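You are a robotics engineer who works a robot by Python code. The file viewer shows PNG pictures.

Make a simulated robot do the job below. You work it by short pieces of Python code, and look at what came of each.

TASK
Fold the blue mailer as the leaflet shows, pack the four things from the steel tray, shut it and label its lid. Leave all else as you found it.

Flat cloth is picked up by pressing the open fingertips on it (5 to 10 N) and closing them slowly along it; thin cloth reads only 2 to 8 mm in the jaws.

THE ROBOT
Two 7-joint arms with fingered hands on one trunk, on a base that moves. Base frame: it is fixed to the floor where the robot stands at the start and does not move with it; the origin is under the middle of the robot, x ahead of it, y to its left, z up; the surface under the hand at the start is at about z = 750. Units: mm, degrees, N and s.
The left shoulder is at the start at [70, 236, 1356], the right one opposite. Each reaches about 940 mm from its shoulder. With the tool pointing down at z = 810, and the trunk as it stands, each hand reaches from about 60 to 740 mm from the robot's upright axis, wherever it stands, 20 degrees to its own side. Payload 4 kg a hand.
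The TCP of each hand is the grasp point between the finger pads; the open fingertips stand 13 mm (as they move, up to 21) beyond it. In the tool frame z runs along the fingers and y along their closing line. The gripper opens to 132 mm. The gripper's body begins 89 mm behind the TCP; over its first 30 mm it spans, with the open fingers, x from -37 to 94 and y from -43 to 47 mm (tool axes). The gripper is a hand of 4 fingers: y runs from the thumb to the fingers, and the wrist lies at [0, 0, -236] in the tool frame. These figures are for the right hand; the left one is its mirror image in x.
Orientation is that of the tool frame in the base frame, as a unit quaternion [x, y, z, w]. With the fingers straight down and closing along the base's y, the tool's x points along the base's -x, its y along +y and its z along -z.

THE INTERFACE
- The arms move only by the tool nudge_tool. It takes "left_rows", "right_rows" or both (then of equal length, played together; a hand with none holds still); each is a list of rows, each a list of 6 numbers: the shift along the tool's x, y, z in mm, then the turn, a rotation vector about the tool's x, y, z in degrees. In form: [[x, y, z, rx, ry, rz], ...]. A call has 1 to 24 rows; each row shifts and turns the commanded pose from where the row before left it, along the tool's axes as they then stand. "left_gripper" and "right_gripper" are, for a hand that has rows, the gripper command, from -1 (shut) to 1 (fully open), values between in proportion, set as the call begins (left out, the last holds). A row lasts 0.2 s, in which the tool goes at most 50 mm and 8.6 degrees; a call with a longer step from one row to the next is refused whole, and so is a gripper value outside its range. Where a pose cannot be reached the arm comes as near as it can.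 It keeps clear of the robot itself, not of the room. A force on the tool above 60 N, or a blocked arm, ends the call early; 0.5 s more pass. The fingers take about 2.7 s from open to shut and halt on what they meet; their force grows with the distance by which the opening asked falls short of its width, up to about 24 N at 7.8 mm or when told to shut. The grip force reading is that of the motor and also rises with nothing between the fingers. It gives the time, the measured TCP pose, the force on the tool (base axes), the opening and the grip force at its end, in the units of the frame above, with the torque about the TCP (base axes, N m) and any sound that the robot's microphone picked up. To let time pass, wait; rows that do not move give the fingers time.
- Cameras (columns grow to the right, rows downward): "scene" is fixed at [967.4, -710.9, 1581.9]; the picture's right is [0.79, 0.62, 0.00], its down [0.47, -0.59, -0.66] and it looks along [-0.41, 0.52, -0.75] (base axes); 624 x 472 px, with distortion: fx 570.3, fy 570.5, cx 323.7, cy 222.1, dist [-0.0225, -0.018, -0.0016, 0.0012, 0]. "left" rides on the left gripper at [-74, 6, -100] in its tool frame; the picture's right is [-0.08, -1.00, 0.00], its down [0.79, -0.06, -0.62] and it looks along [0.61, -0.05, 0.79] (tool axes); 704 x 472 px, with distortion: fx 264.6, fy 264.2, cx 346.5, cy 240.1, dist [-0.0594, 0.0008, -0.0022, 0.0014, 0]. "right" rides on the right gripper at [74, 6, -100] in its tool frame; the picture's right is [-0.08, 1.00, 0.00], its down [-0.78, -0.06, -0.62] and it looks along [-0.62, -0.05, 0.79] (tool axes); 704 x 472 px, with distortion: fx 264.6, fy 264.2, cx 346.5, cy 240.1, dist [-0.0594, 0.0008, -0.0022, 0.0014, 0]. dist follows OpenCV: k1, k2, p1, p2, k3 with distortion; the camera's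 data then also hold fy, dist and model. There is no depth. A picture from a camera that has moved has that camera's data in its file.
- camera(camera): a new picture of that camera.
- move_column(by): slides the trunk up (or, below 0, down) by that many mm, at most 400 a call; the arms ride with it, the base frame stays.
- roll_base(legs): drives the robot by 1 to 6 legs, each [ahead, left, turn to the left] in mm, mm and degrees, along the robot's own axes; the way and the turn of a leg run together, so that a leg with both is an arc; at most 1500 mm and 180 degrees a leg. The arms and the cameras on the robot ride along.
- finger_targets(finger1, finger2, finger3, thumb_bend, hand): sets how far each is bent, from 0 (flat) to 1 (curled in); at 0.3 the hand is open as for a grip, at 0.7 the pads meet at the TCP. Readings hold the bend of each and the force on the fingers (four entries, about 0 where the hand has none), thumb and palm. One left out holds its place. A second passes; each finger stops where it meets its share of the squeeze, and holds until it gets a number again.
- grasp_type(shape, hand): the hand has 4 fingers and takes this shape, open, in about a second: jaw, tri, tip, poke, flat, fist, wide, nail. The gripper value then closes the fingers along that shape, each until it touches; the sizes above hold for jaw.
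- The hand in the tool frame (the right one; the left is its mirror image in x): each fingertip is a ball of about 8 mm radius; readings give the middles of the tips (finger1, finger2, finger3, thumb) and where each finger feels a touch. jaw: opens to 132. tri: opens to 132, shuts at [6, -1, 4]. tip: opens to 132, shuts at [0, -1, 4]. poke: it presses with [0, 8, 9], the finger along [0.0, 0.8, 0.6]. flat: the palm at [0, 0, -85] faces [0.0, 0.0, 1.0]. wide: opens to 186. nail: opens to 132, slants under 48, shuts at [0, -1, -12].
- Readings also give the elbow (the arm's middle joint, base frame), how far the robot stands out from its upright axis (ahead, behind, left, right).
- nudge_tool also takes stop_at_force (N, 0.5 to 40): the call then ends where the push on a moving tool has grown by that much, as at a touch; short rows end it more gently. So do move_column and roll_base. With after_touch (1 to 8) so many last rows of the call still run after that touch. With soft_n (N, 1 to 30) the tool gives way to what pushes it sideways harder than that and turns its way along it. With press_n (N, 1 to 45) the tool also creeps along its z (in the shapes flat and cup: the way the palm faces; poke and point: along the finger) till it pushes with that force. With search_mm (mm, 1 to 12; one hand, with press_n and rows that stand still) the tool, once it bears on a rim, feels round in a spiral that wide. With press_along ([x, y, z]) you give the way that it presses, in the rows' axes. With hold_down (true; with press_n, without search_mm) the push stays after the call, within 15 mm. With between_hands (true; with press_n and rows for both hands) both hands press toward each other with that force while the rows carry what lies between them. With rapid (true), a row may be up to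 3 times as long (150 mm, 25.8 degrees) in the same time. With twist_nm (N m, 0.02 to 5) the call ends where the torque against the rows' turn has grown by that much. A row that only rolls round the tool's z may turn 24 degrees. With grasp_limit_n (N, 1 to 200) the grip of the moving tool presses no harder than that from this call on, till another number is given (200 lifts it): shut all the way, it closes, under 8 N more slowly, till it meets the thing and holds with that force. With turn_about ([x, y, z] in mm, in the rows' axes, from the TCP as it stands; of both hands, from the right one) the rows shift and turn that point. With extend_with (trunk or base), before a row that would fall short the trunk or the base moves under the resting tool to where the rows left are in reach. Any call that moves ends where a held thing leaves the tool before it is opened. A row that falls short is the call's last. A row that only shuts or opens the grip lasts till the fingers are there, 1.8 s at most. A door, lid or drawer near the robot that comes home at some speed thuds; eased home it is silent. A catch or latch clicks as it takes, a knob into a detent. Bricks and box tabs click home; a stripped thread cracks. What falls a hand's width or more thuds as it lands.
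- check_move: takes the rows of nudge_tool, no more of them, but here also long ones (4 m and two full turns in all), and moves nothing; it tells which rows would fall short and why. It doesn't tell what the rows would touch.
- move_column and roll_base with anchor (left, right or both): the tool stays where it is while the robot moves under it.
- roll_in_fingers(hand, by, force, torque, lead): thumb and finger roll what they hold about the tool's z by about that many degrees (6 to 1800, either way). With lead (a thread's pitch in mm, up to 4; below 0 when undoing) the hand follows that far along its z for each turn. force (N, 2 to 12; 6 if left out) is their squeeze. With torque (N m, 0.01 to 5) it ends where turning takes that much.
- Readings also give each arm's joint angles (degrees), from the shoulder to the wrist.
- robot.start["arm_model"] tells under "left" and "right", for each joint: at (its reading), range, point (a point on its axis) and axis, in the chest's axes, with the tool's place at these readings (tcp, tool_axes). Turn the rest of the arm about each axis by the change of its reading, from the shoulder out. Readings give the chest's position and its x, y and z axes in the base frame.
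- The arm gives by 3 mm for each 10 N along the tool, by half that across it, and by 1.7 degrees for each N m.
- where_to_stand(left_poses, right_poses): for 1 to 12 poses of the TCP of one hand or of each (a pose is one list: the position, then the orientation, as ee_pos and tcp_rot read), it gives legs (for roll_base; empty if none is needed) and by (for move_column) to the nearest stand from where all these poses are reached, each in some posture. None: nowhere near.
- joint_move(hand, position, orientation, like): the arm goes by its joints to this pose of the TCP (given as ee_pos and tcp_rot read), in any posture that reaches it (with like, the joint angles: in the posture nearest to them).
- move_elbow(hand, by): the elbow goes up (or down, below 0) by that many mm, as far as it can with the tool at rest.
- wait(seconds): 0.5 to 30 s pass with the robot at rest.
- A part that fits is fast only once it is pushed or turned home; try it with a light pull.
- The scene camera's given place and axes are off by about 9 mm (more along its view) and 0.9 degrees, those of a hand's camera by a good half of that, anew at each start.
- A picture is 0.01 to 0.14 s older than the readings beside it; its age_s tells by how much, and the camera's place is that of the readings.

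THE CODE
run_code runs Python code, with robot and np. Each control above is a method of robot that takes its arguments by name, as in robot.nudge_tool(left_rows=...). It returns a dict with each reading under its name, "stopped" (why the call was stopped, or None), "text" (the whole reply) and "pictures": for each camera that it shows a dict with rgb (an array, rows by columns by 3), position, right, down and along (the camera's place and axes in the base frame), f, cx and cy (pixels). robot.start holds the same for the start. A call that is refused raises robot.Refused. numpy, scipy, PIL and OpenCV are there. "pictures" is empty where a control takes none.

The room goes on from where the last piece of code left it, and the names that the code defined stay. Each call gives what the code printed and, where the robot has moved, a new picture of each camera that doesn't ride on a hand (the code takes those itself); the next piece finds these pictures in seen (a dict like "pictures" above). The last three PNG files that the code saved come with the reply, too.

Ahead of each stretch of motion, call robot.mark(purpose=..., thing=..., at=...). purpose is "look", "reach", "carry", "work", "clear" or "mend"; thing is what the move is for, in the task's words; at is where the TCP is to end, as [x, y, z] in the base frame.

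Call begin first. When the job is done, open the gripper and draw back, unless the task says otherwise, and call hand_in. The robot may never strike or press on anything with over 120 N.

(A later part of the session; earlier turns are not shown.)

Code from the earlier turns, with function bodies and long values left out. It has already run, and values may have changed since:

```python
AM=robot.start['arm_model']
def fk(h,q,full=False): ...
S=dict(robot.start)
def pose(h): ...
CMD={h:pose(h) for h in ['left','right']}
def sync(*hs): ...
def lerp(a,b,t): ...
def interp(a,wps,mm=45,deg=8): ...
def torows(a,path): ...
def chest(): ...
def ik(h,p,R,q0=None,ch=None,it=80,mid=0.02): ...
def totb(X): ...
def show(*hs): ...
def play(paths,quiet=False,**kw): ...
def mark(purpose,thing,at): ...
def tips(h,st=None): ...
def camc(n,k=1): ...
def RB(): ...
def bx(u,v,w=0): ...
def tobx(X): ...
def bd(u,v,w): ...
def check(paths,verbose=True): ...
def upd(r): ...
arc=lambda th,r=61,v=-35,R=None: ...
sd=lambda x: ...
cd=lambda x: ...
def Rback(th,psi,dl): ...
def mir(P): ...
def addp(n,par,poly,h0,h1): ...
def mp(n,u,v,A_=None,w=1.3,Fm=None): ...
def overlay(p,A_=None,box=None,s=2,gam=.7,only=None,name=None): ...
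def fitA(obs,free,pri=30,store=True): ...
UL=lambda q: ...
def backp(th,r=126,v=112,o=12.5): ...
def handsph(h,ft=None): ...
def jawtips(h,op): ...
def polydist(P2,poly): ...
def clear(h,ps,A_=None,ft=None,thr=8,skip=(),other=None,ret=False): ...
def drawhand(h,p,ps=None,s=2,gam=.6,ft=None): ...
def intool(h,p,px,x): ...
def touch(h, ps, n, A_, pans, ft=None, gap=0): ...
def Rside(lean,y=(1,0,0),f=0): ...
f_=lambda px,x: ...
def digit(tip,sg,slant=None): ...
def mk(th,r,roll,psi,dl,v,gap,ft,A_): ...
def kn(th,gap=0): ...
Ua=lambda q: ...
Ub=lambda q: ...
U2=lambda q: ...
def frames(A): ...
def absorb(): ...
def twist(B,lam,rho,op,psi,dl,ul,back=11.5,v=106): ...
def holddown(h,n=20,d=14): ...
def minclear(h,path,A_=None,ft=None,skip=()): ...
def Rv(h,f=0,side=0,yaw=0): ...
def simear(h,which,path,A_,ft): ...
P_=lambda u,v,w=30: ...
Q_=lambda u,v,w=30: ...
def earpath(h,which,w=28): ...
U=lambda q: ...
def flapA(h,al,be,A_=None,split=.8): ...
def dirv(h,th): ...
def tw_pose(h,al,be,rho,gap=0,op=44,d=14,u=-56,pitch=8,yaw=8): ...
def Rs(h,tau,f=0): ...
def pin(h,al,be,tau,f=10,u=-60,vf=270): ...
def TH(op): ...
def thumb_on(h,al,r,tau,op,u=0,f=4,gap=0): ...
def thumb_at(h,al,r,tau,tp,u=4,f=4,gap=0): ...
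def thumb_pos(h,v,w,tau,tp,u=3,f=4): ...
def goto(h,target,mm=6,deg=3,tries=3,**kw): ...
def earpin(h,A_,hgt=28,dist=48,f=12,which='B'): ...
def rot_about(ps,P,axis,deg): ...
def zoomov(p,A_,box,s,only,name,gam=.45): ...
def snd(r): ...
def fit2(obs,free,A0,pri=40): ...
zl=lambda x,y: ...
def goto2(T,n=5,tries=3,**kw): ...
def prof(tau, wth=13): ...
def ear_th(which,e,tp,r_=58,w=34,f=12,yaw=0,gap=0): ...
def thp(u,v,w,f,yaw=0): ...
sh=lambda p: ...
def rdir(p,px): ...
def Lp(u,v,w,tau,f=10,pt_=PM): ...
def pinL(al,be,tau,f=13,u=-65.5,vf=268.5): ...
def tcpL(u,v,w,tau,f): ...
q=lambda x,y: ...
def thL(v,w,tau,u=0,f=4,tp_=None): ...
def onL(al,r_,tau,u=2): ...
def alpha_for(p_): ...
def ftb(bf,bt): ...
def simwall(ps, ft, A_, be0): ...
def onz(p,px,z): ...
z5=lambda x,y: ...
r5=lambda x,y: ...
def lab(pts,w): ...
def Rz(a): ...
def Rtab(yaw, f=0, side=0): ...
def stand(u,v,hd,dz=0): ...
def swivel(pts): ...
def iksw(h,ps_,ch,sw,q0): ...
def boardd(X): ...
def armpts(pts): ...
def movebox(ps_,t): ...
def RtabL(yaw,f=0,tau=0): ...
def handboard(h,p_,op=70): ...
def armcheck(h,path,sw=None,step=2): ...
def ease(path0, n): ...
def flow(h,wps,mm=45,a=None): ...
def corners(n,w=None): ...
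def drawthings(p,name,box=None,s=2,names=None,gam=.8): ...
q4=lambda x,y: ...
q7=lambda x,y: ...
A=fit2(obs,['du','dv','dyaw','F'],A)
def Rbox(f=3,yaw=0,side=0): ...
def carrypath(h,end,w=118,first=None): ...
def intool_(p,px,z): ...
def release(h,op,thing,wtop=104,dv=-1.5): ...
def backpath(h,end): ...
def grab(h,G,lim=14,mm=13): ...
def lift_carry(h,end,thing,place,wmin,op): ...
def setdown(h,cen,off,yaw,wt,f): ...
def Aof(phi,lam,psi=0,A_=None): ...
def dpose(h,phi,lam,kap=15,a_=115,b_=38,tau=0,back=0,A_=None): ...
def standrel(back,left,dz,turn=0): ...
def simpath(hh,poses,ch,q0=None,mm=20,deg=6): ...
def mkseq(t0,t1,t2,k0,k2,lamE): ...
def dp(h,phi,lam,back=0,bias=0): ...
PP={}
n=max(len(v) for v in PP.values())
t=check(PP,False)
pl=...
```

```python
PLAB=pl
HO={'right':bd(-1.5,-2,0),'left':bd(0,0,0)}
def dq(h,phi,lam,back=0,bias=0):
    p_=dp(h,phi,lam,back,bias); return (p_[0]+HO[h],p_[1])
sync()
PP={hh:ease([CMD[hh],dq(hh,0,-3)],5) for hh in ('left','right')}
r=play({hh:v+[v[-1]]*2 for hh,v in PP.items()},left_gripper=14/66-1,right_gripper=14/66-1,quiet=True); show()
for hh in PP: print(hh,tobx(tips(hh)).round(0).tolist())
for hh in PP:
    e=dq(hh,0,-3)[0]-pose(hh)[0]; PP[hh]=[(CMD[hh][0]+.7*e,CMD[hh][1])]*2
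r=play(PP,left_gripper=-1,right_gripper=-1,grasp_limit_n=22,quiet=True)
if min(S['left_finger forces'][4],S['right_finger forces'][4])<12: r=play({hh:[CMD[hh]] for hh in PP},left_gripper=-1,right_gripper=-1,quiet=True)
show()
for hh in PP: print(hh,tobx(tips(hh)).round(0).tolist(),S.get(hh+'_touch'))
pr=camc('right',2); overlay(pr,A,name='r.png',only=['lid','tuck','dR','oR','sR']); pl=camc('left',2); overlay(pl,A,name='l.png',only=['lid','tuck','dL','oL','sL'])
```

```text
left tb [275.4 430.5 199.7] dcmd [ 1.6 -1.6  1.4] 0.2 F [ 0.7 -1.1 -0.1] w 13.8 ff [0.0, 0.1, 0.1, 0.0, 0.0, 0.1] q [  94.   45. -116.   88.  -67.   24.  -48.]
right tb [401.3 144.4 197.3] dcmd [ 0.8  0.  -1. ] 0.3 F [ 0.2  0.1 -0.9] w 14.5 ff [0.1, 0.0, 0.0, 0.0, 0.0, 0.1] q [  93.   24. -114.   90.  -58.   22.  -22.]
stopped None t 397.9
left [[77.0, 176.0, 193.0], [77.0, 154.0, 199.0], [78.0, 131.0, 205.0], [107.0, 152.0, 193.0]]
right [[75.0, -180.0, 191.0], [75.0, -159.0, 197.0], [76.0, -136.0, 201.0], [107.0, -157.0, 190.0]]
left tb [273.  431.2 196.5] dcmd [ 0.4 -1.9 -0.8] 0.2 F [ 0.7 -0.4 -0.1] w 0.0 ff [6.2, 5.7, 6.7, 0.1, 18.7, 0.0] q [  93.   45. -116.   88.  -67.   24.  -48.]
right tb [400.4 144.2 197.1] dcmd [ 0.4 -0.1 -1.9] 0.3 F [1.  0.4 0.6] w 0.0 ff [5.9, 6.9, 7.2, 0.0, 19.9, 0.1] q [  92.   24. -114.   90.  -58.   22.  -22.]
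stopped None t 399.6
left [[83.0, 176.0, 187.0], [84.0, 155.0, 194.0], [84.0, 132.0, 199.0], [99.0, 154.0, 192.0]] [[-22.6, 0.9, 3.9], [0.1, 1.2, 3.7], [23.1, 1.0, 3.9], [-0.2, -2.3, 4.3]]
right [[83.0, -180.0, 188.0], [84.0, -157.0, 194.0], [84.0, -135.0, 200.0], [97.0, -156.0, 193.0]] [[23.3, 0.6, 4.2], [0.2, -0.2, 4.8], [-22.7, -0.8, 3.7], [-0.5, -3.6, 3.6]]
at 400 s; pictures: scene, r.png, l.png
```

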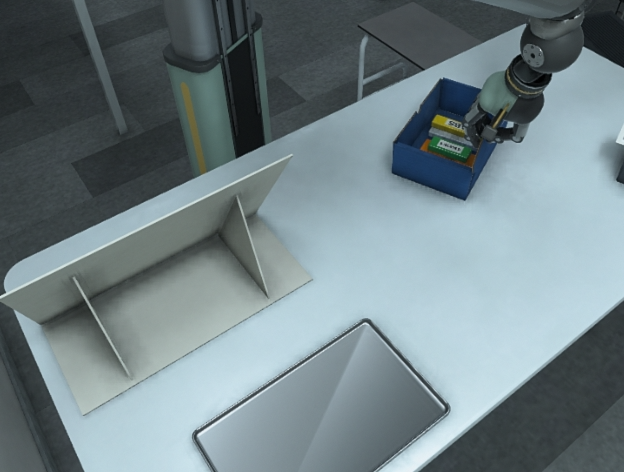

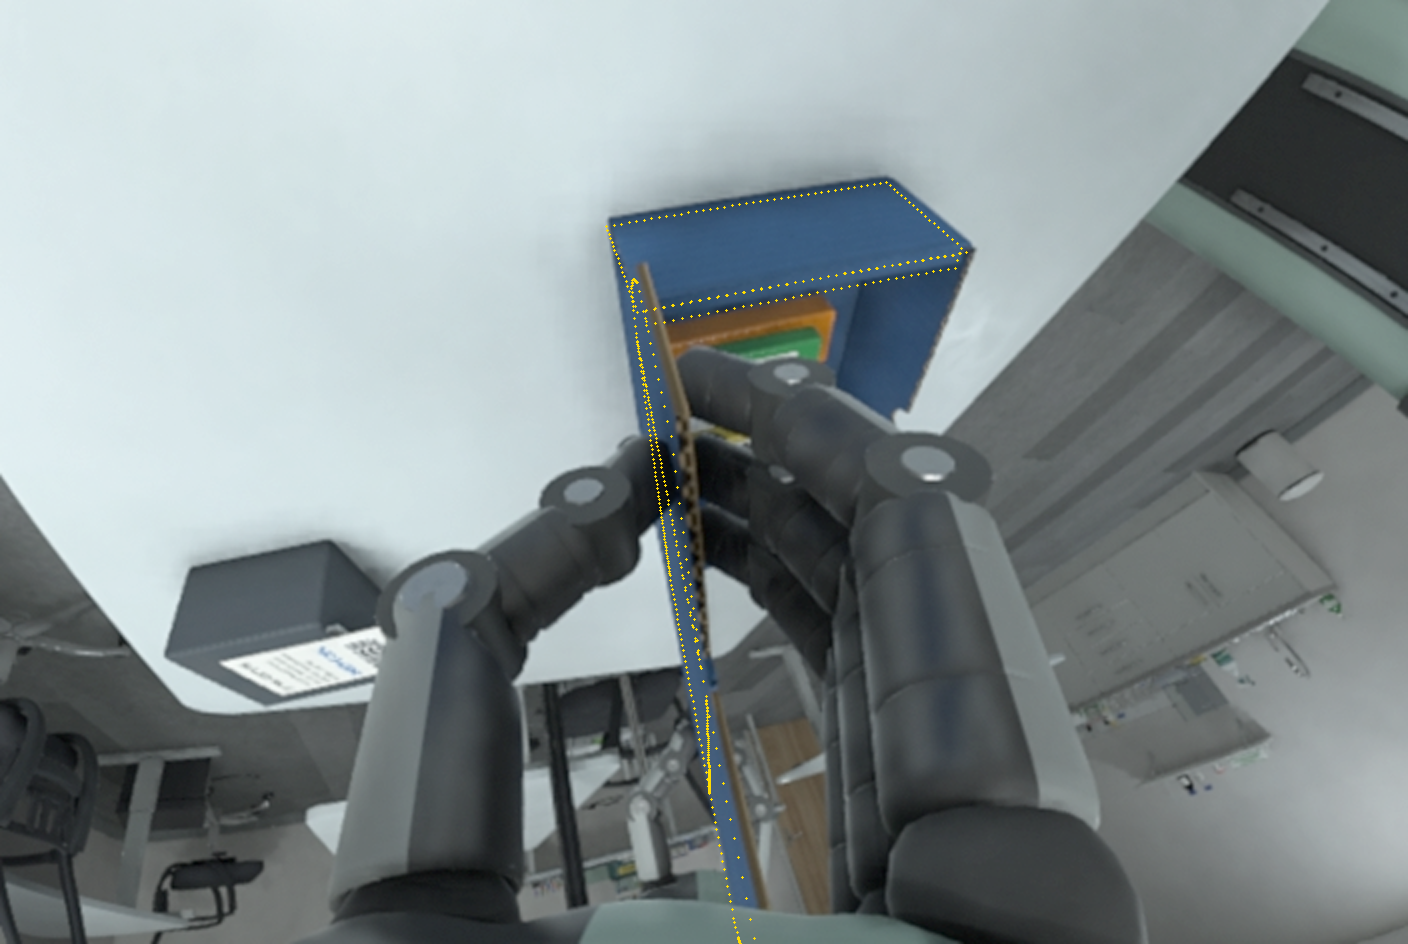

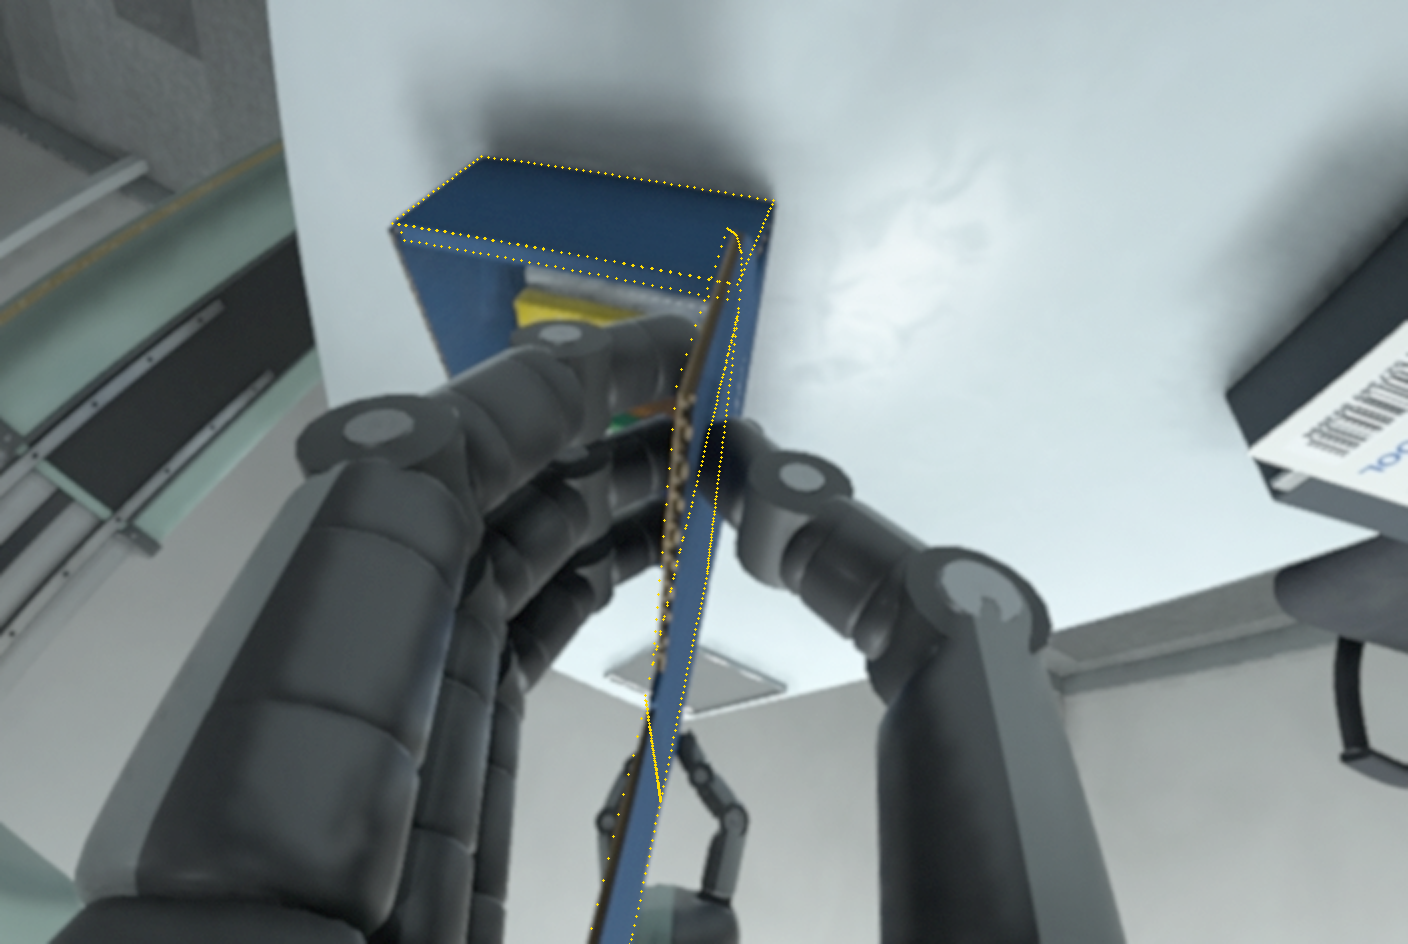

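```python
E0={hh:CMD[hh][0]-dq(hh,0,-3)[0] for hh in ('left','right')}; print({k:RB().T@v for k,v in E0.items()})
def dr(hh,phi,lam,bias=0,k=1):
    p_=dq(hh,phi,lam,bias=bias); return (p_[0]+k*E0[hh],p_[1])
PP={hh:[dr(hh,phi,-3,bias=.5) for phi in (4,10,17,24,31,38,45,52)] for hh in ('left','right')}
mark('work',"the side flaps of the mailer's lid",dq('right',98,-3)[0])
r=play(PP); show()
for hh in PP: print(hh,RB().T@(pose(hh)[0]-dq(hh,52,-3)[0]),S[hh+'_wrist_torque'],S[hh+'_bend'])
Ac=Aof(52,-3)
pr=camc('right',2); overlay(pr,Ac,name='r.png',only=['lid','tuck','dR','oR','sR']); pl=camc('left',2); overlay(pl,Ac,name='l.png',only=['lid','tuck','dL','oL','sL'])
```

```text
{'left': array([-0.6,  1.5, -1. ]), 'right': array([-0.5,  0.2,  0.7])}
>> ["left joints allow a turn about the tool's z of: [180.0, -170.0]", "right joints allow a turn about the tool's z of: [140.0, -220.0]", 'stops so far: 3, the hardest at 62 N']
left tb [250.5 406.2 200.3] dcmd [0.7 0.3 0.7] 0.6 F [-1.5  2.2  1.2] w 0.0 ff [6.1, 6.2, 8.1, 0.0, 21.8, 0.0] q [  87.   60. -106.  107.  -59.   11.    6.]
right tb [365.8 146.1 201. ] dcmd [ 1.4  0.5 -0.3] 0.4 F [ 0.9 -1.6  1.4] w 0.0 ff [5.0, 7.6, 7.6, 0.0, 21.7, 0.0] q [  85.   36. -104.  108.  -55.    0.   33.]
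stopped None t 401.9
left [ 0.1  1.4 -0.8] [0.05, 0.03, -0.09] [0.71, 0.71, 0.7, 0.7]
right [ 1.   0.2 -0.1] [-0.06, 0.01, 0.05] [0.71, 0.71, 0.71, 0.69]
at 402 s; pictures: scene, r.png, l.png
```

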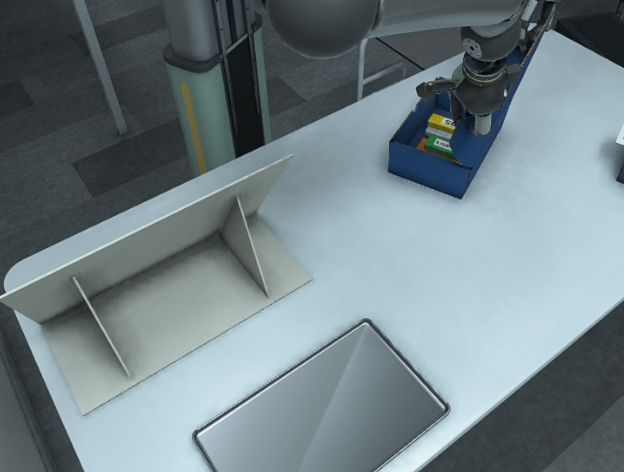

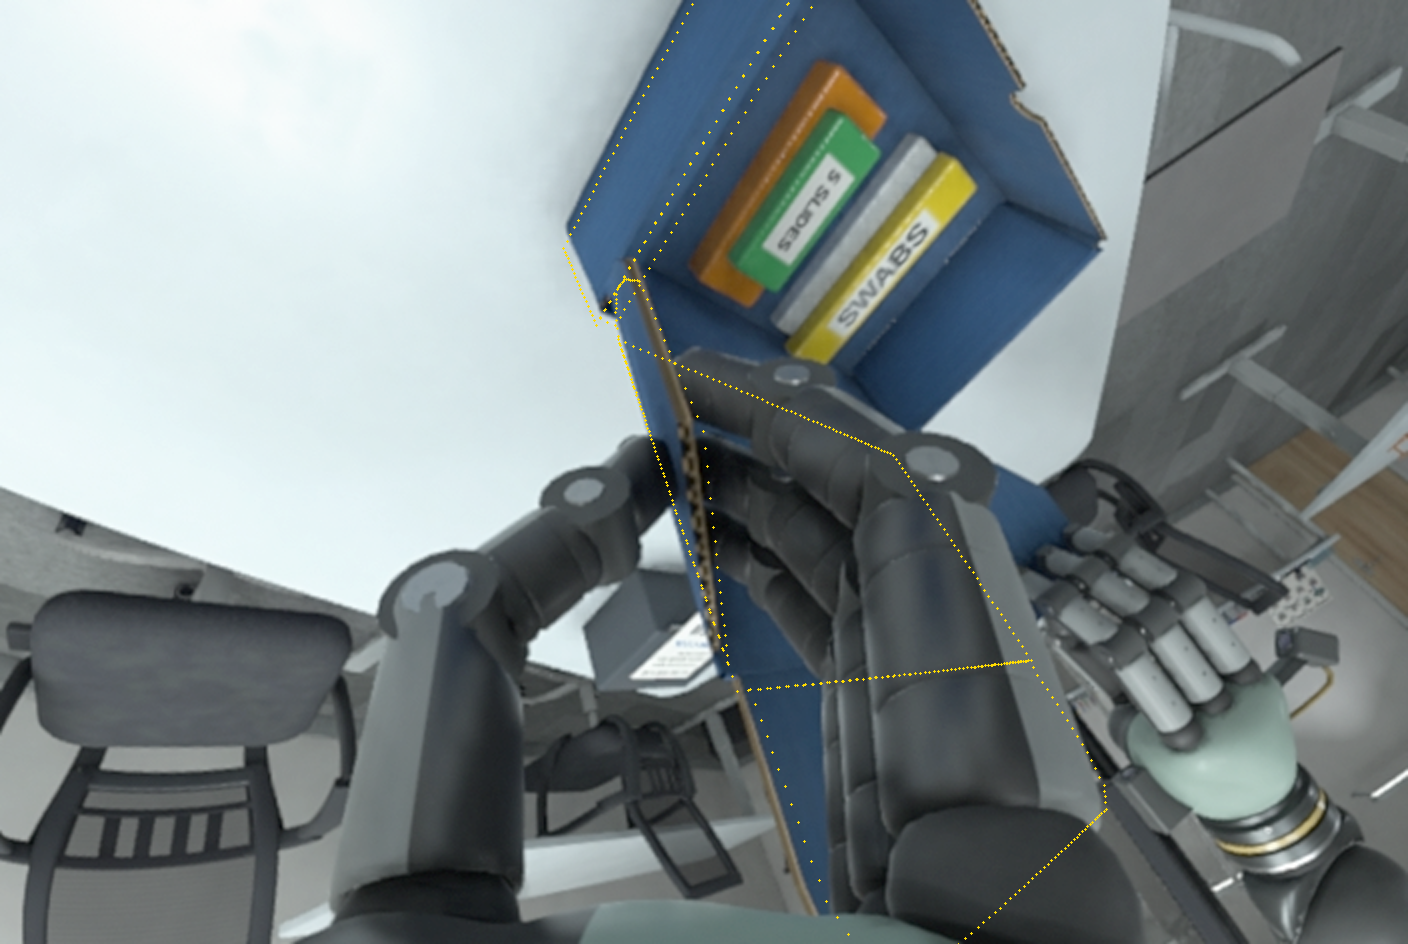

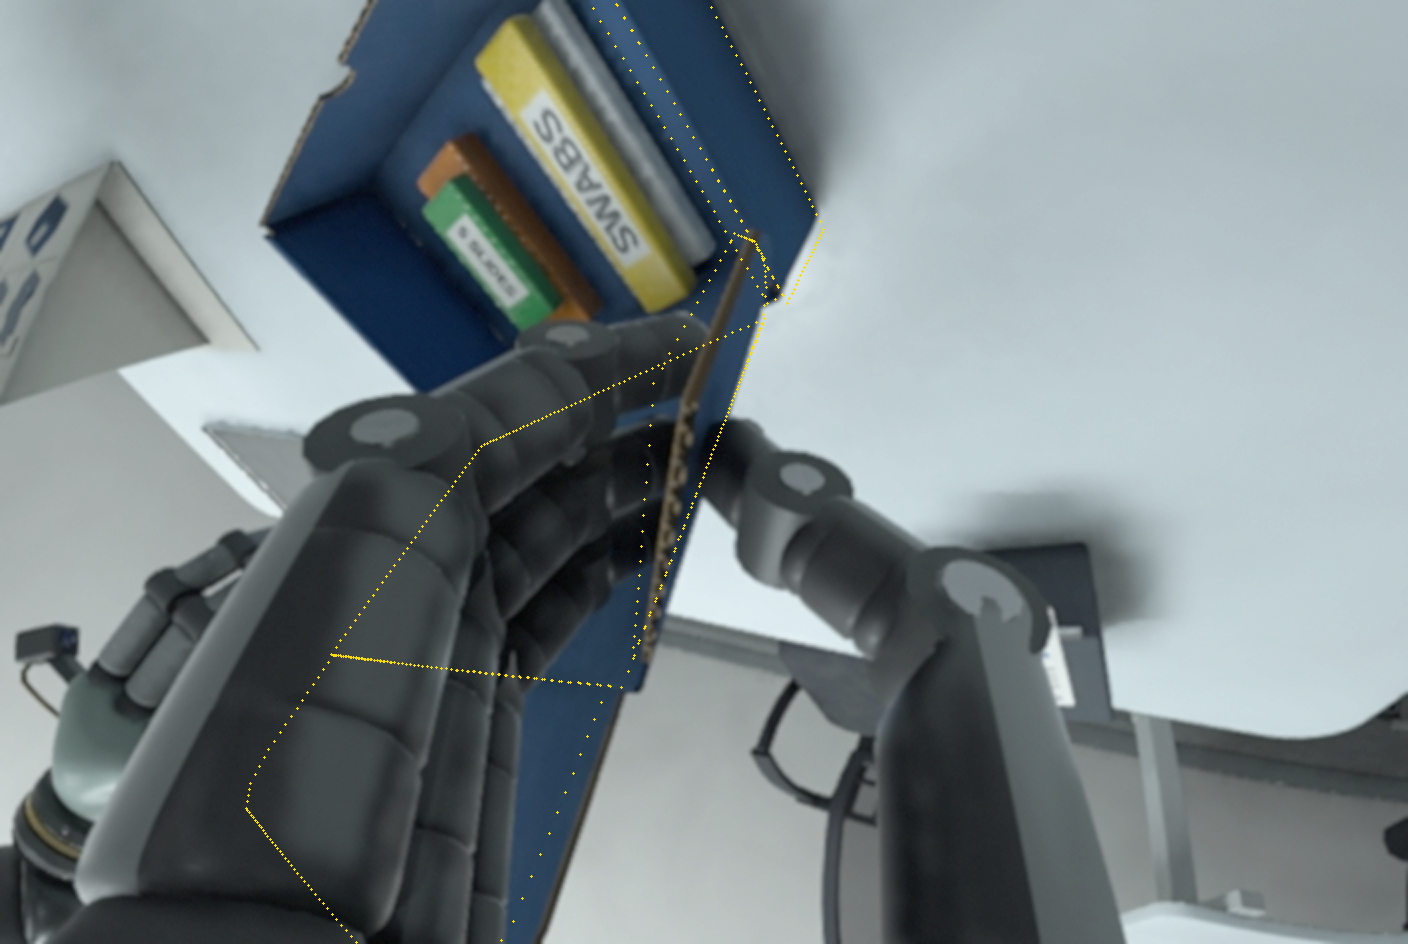

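```python
PP={hh:[dr(hh,phi,-3,bias=0) for phi in (57,64,71,78,85,92,97,100)] for hh in ('left','right')}
r=play(PP); show()
for hh in PP: print(hh,RB().T@(pose(hh)[0]-dq(hh,100,-3)[0]),S[hh+'_wrist_torque'],S[hh+'_bend'])
Ac=Aof(100,-3)
pr=camc('right',3); overlay(pr,Ac,name='r.png',only=['lid','dR','oR','sR','F']); pl=camc('left',3); overlay(pl,Ac,name='l.png',only=['lid','dL','oL','sL','F'])
ps=camc('scene',3); overlay(ps,Ac,box=(370,0,624,210),s=5,name='s.png')
```

```text
>> ["left joints allow a turn about the tool's z of: [230.0, -110.0]", "right joints allow a turn about the tool's z of: [90.0, -270.0]", 'stops so far: 3, the hardest at 62 N']
left tb [255.7 372.7 201.7] dcmd [ 0.6 -0.6  0.9] 0.3 F [0.7 0.2 0.3] w 0.0 ff [5.4, 6.7, 9.5, 0.1, 21.8, 0.0] q [  82.   66. -104.  124.  -50.  -13.   57.]
right tb [344.3 171.8 202.2] dcmd [ 0.6  0.5 -0.3] 0.2 F [ 0.6  0.4 -0.8] w 0.0 ff [4.7, 7.8, 9.3, 0.0, 21.7, 0.1] q [  80.   32. -101.  119.  -58.  -26.   88.]
stopped None t 403.8
left [-0.3  0.6 -0.1] [0.06, 0.02, -0.1] [0.71, 0.7, 0.7, 0.7]
right [0.3 0.5 0.4] [-0.12, 0.01, 0.11] [0.71, 0.71, 0.71, 0.69]
at 404 s; pictures: scene, r.png, l.png, s.png
```

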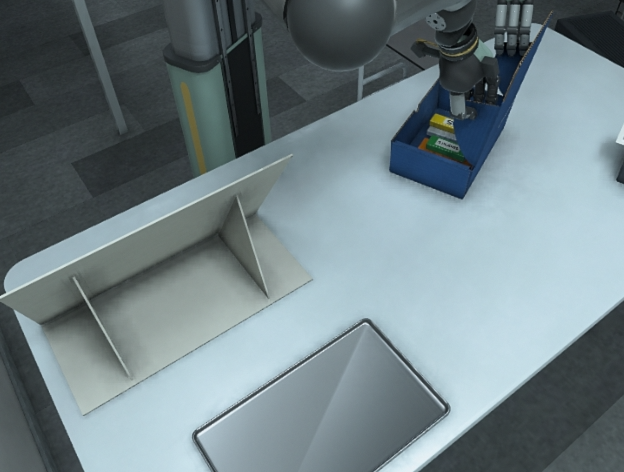

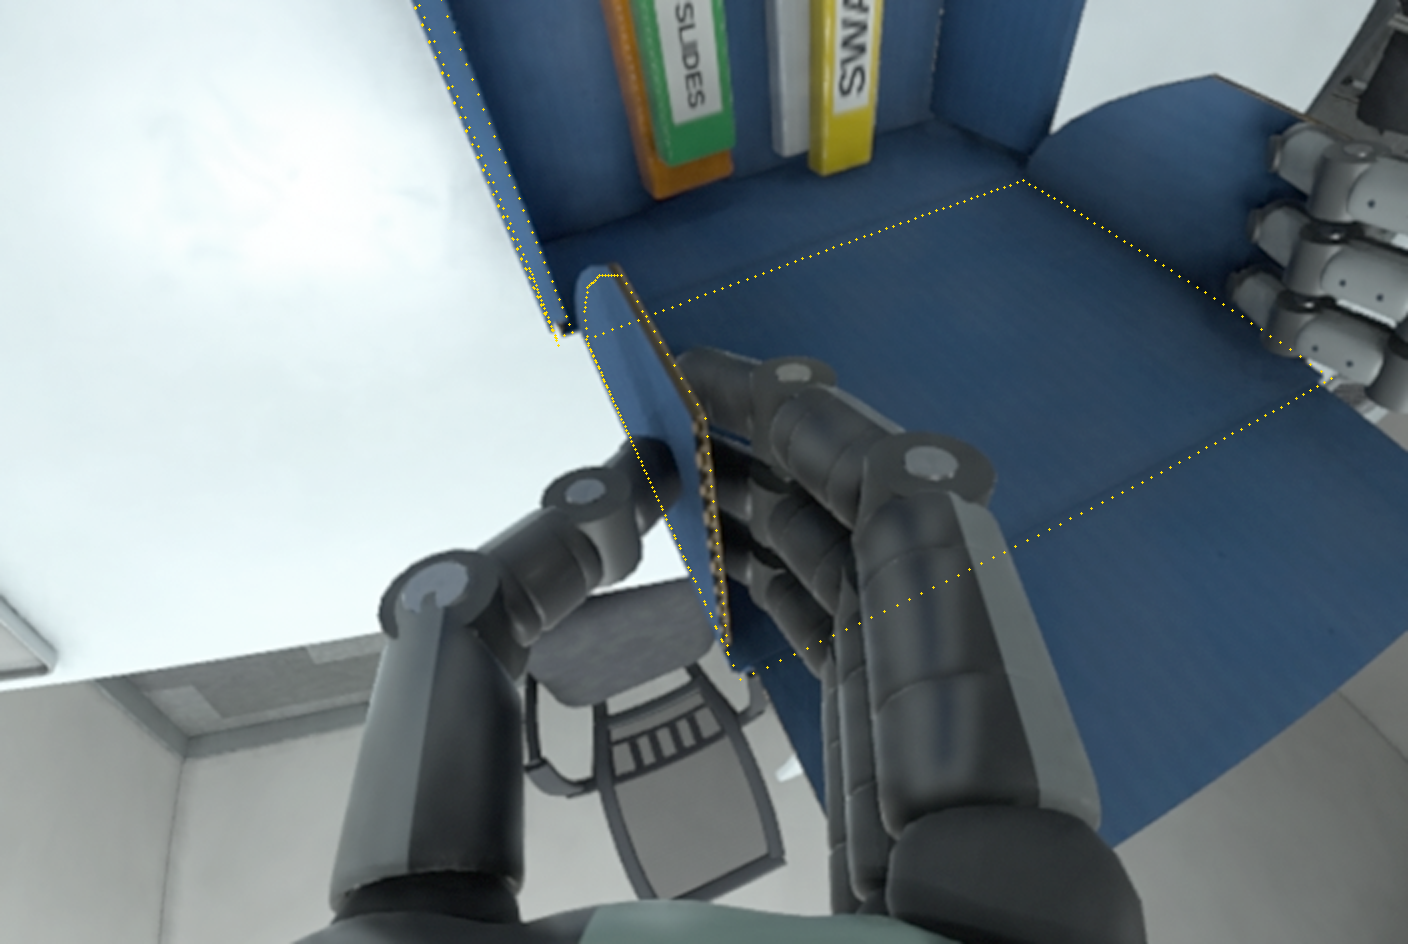

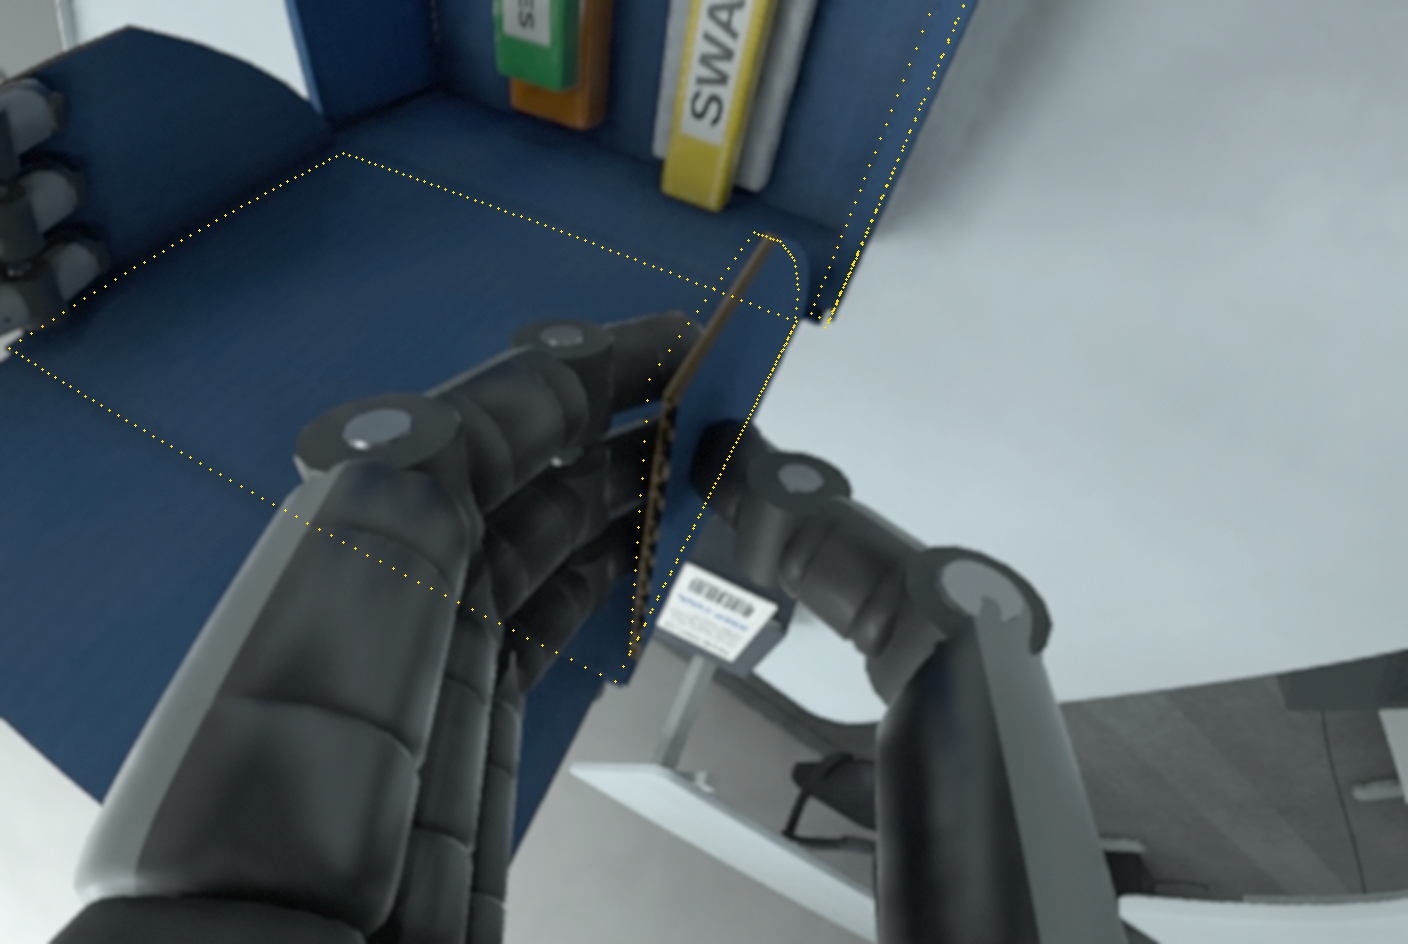

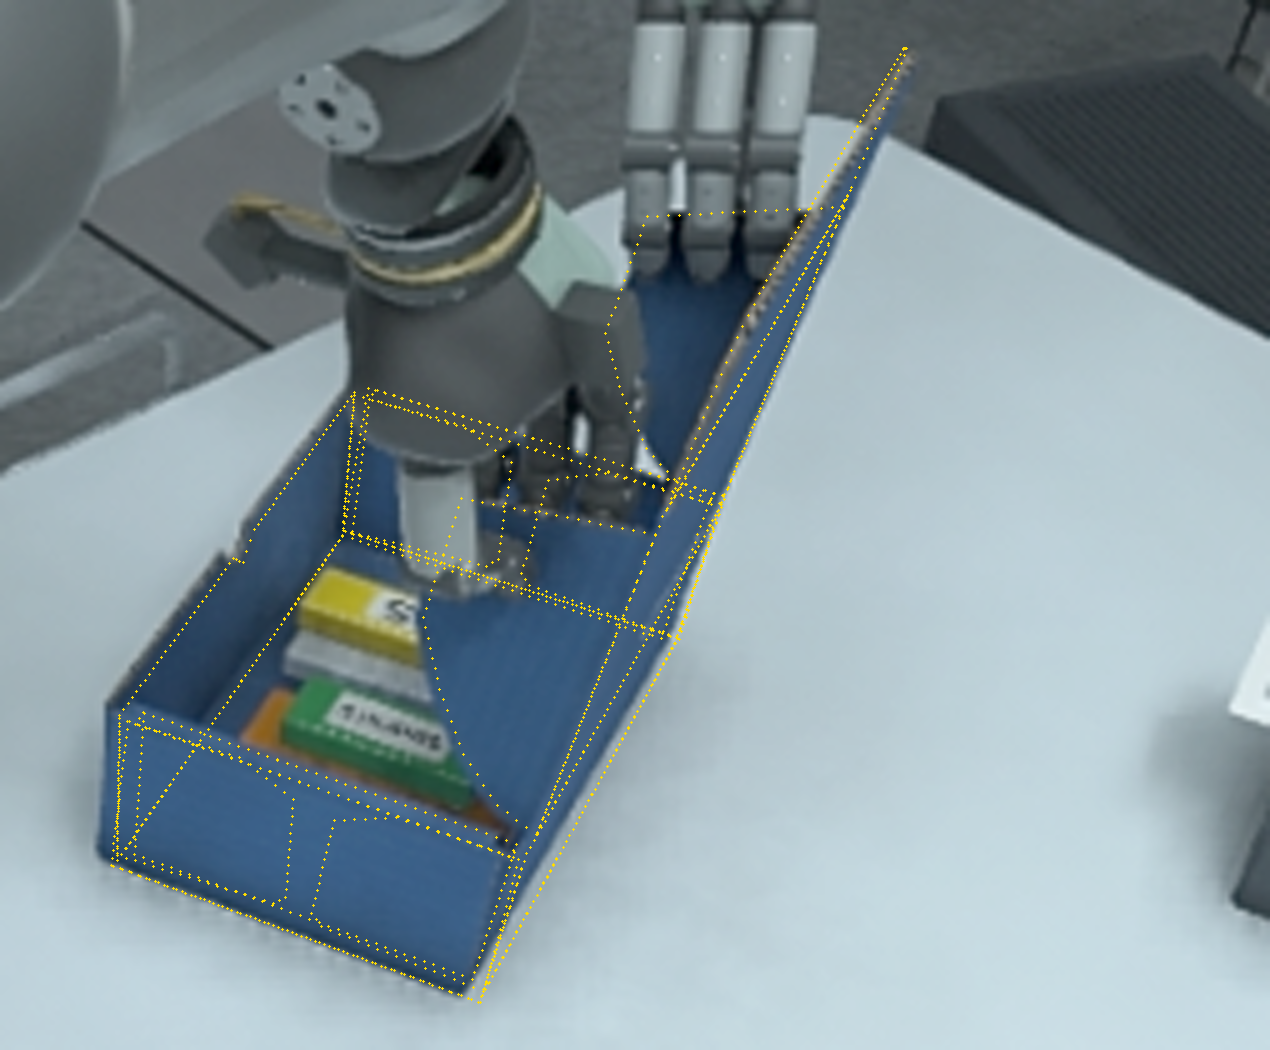

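```python
def dl(hh,lam):
    x=(lam+3)/53; p_=dr(hh,100-2*x,lam,bias=.8); return (p_[0]+bd(-4*min(1,1.3*x),0,0),p_[1])
PP={hh:[dl(hh,l_) for l_ in (0,4,9,14,19,24,28)] for hh in ('left','right')}
print(check({hh:v+[dl(hh,l_) for l_ in (34,40,46,52)] for hh,v in PP.items()},False)[:150])
mark('work',"the mailer's lid",dl('right',52)[0])
r=play(PP); show()
for hh in PP: print(hh,RB().T@np.array(S[hh+'_contact_force']),RB().T@np.array(S[hh+'_wrist_torque']))
Ac=dict(Aof(99,27),du=-4.5)
pr=camc('right',3); overlay(pr,Ac,name='r.png',only=['lid','dR','oR','sR','F']); pl=camc('left',3); overlay(pl,Ac,name='l.png',only=['lid','dL','oL','sL','F'])
ps=camc('scene',3); overlay(ps,Ac,box=(350,0,604,210),s=5,name='s.png')
```

```text
every row is in reach
left fingertips at the last pose, as now bent (base frame): [[520.0, 268.0, 855.0], [531.0, 273.0, 874.0], [544.0, 277.0, 893.0]
>> ["left joints allow a turn about the tool's z of: [170.0, -170.0]", "right joints allow a turn about the tool's z of: [250.0, -230.0]", 'stops so far: 3, the hardest at 62 N']
left tb [199.2 348.9 169.5] dcmd [ 0.4 -0.4  2.3] 0.6 F [-2.1  0.8  5. ] w 0.2 ff [6.1, 6.9, 8.3, 0.0, 22.2, 0.0] q [  55.   79. -116.  135.   13.  -32.    2.]
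right tb [288.2 146.8 171.2] dcmd [-0.1  1.4  2.3] 0.5 F [-2.9  1.1  2.7] w 0.3 ff [4.8, 8.5, 10.0, 0.0, 21.6, 0.0] q [  82.   22. -145.  131.   24.  -71.   37.]
stopped None t 405.8
left [-1.6  1.6  5. ] [ 0.1 -0.1 -0. ]
right [-2.2  2.2  2.7] [-0.1 -0.1  0.1]
at 406 s; pictures: scene, r.png, l.png, s.png
```

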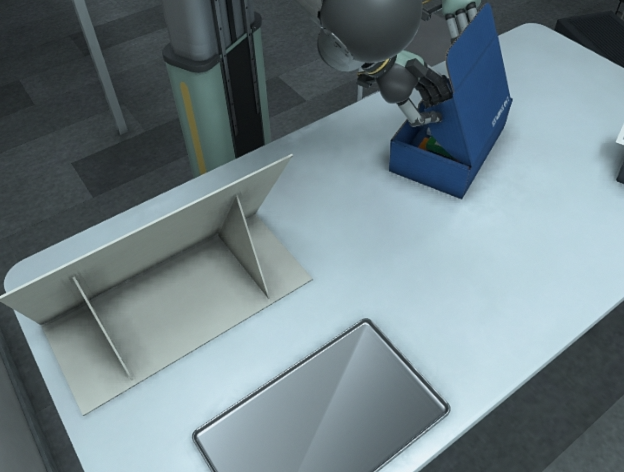

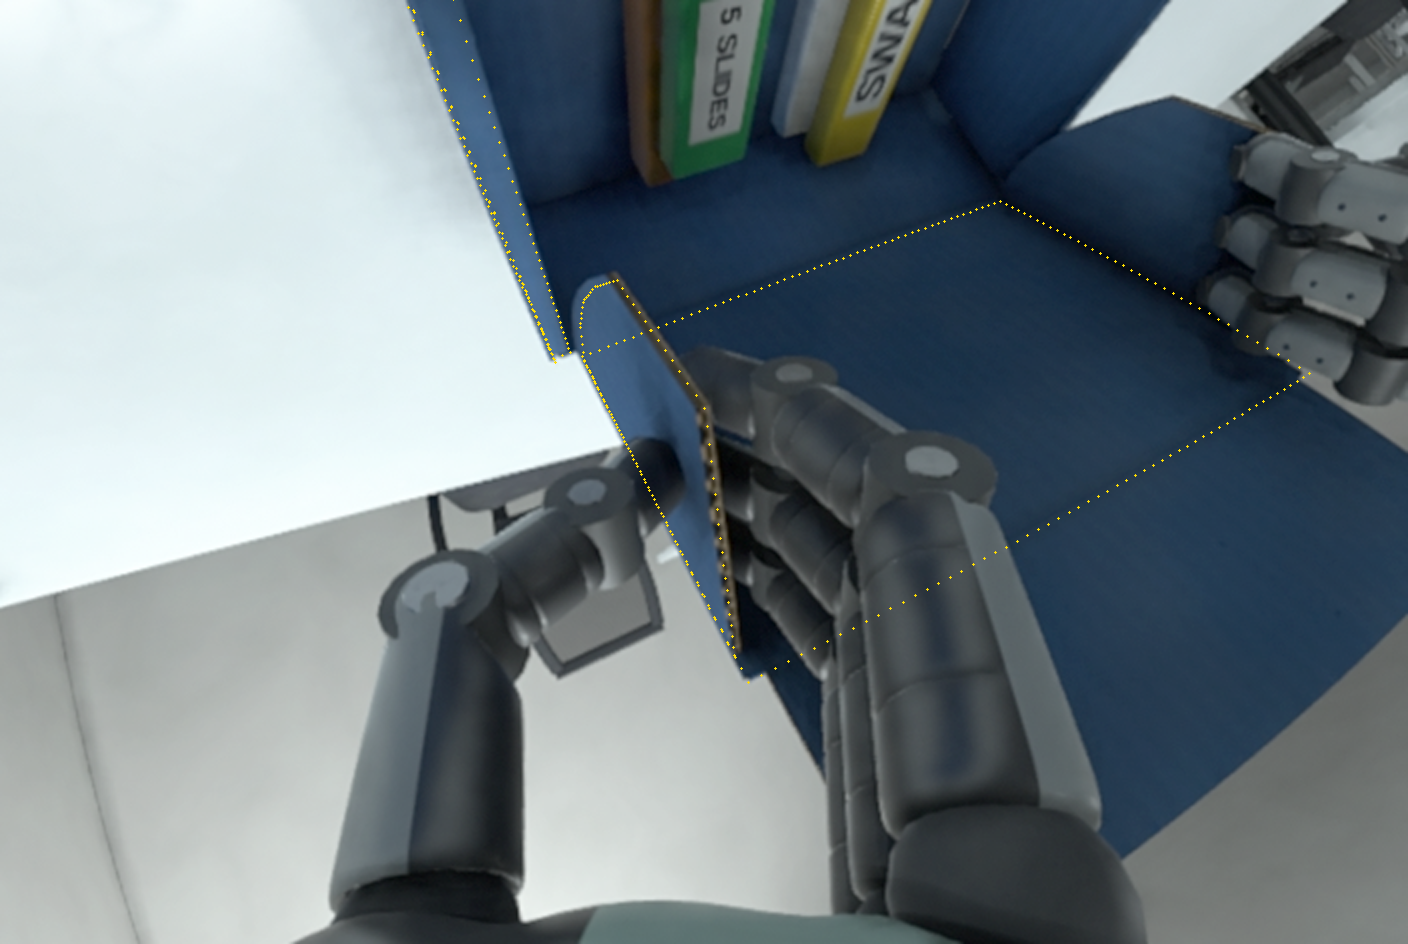

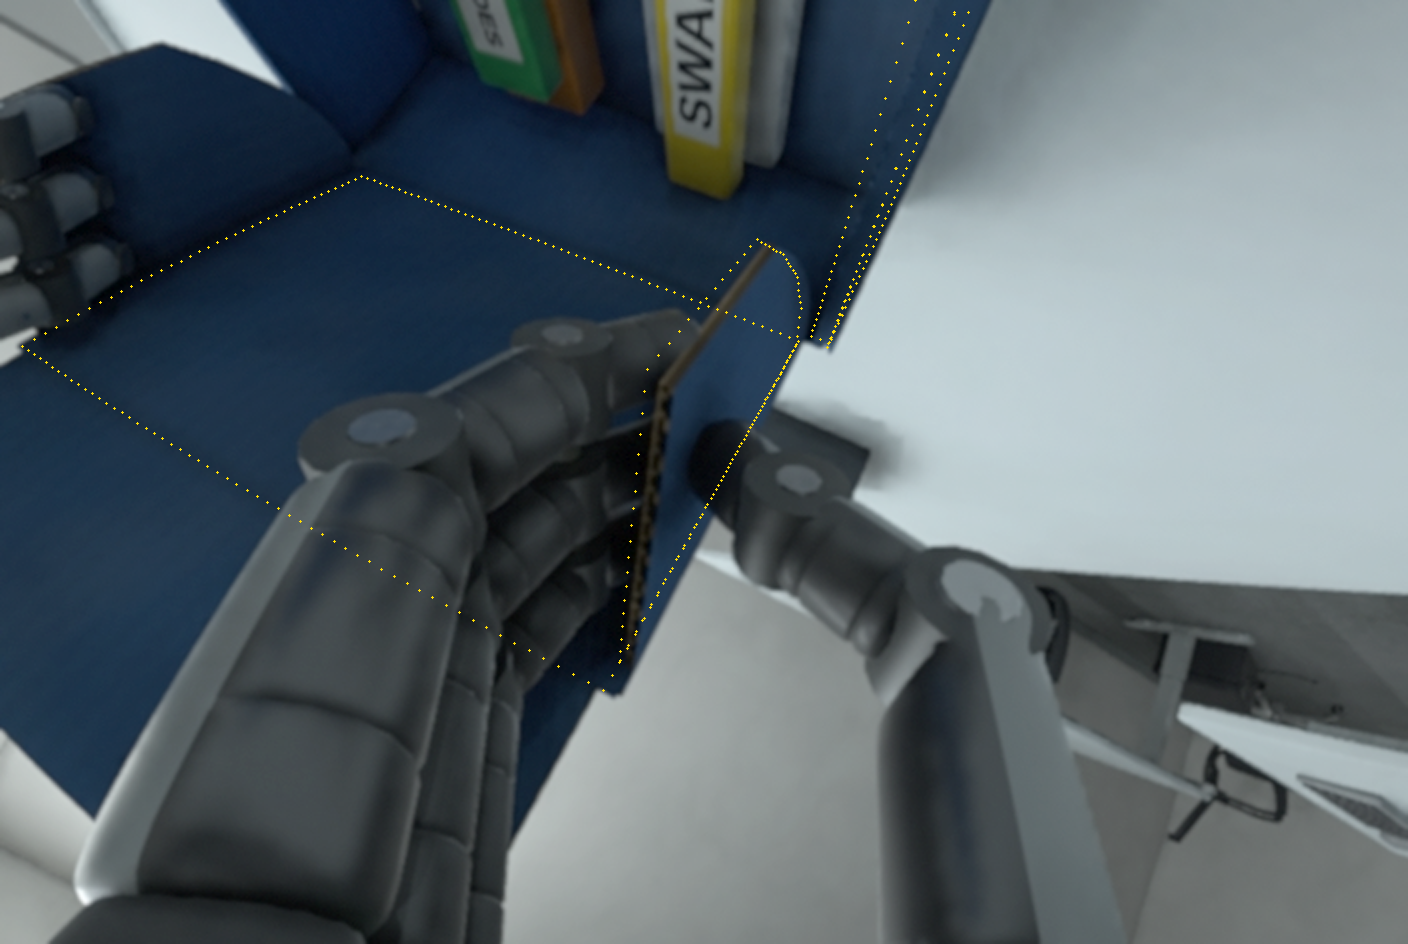

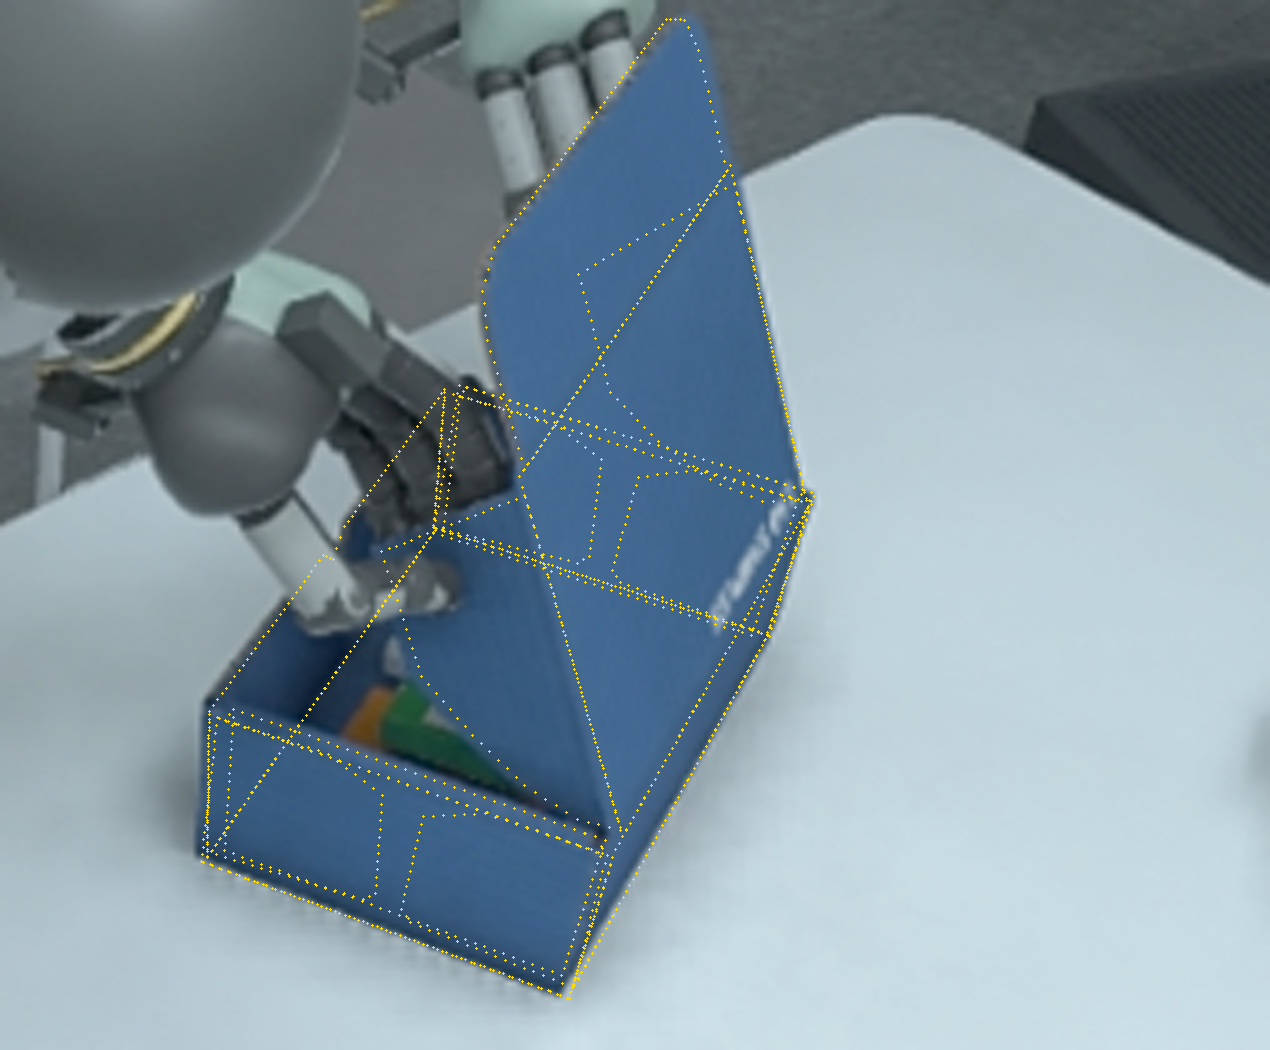

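```python
def dl2(hh,lam):
    p_=dl(hh,lam); k=min(1,(lam-28)/10); return (p_[0]+k*bd(-1.2,0,1.2),p_[1])
PP={hh:[dl2(hh,l_) for l_ in (32,37,42,47,50,52)] for hh in ('left','right')}
t=check(PP,False); print(t[:150])
if t.startswith('every'):
    r=play(PP); show()
    for hh in PP: print(hh,RB().T@np.array(S[hh+'_contact_force']),RB().T@np.array(S[hh+'_wrist_torque']),totb(S[hh+'_elbow']))
    Ac=dict(Aof(98,52),du=-4.5)
    pr=camc('right',3); overlay(pr,Ac,name='r.png',only=['lid','dR','oR','sR','F']); pl=camc('left',3); overlay(pl,Ac,name='l.png',only=['lid','dL','oL','sL','F'])
    ps=camc('scene',3); overlay(ps,Ac,box=(320,0,574,210),s=5,name='s.png')
```

```text
every row is in reach
left fingertips at the last pose, as now bent (base frame): [[519.0, 267.0, 856.0], [530.0, 273.0, 875.0], [542.0, 278.0, 894.0]
>> ["left joints allow a turn about the tool's z of: [140.0, -200.0]", "right joints allow a turn about the tool's z of: [260.0, -110.0]", 'stops so far: 3, the hardest at 62 N']
left tb [171.6 337.1 125. ] dcmd [ 0.9 -0.5 -0. ] 0.6 F [-0.6  0.   2.7] w 0.0 ff [6.7, 6.7, 9.9, 0.1, 23.2, 0.0] q [  33.   67. -122.  120.   59.  -13.  -28.]
right tb [260.4 131.8 128.2] dcmd [-0.3 -0.5  1.5] 0.5 F [-0.6  1.7  2.7] w 0.1 ff [5.0, 8.4, 10.8, 0.0, 22.5, 0.0] q [-17.  31. -64. 119.  41. -20. -66.]
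stopped None t 410.2
left [-0.6  0.3  2.7] [ 0.1 -0.2  0. ] [-165.9  543.8  459.4]
right [0.1 1.8 2.7] [-0.2 -0.2 -0. ] [  95.6 -366.8  303. ]
at 410 s; pictures: scene, r.png, l.png, s.png
```

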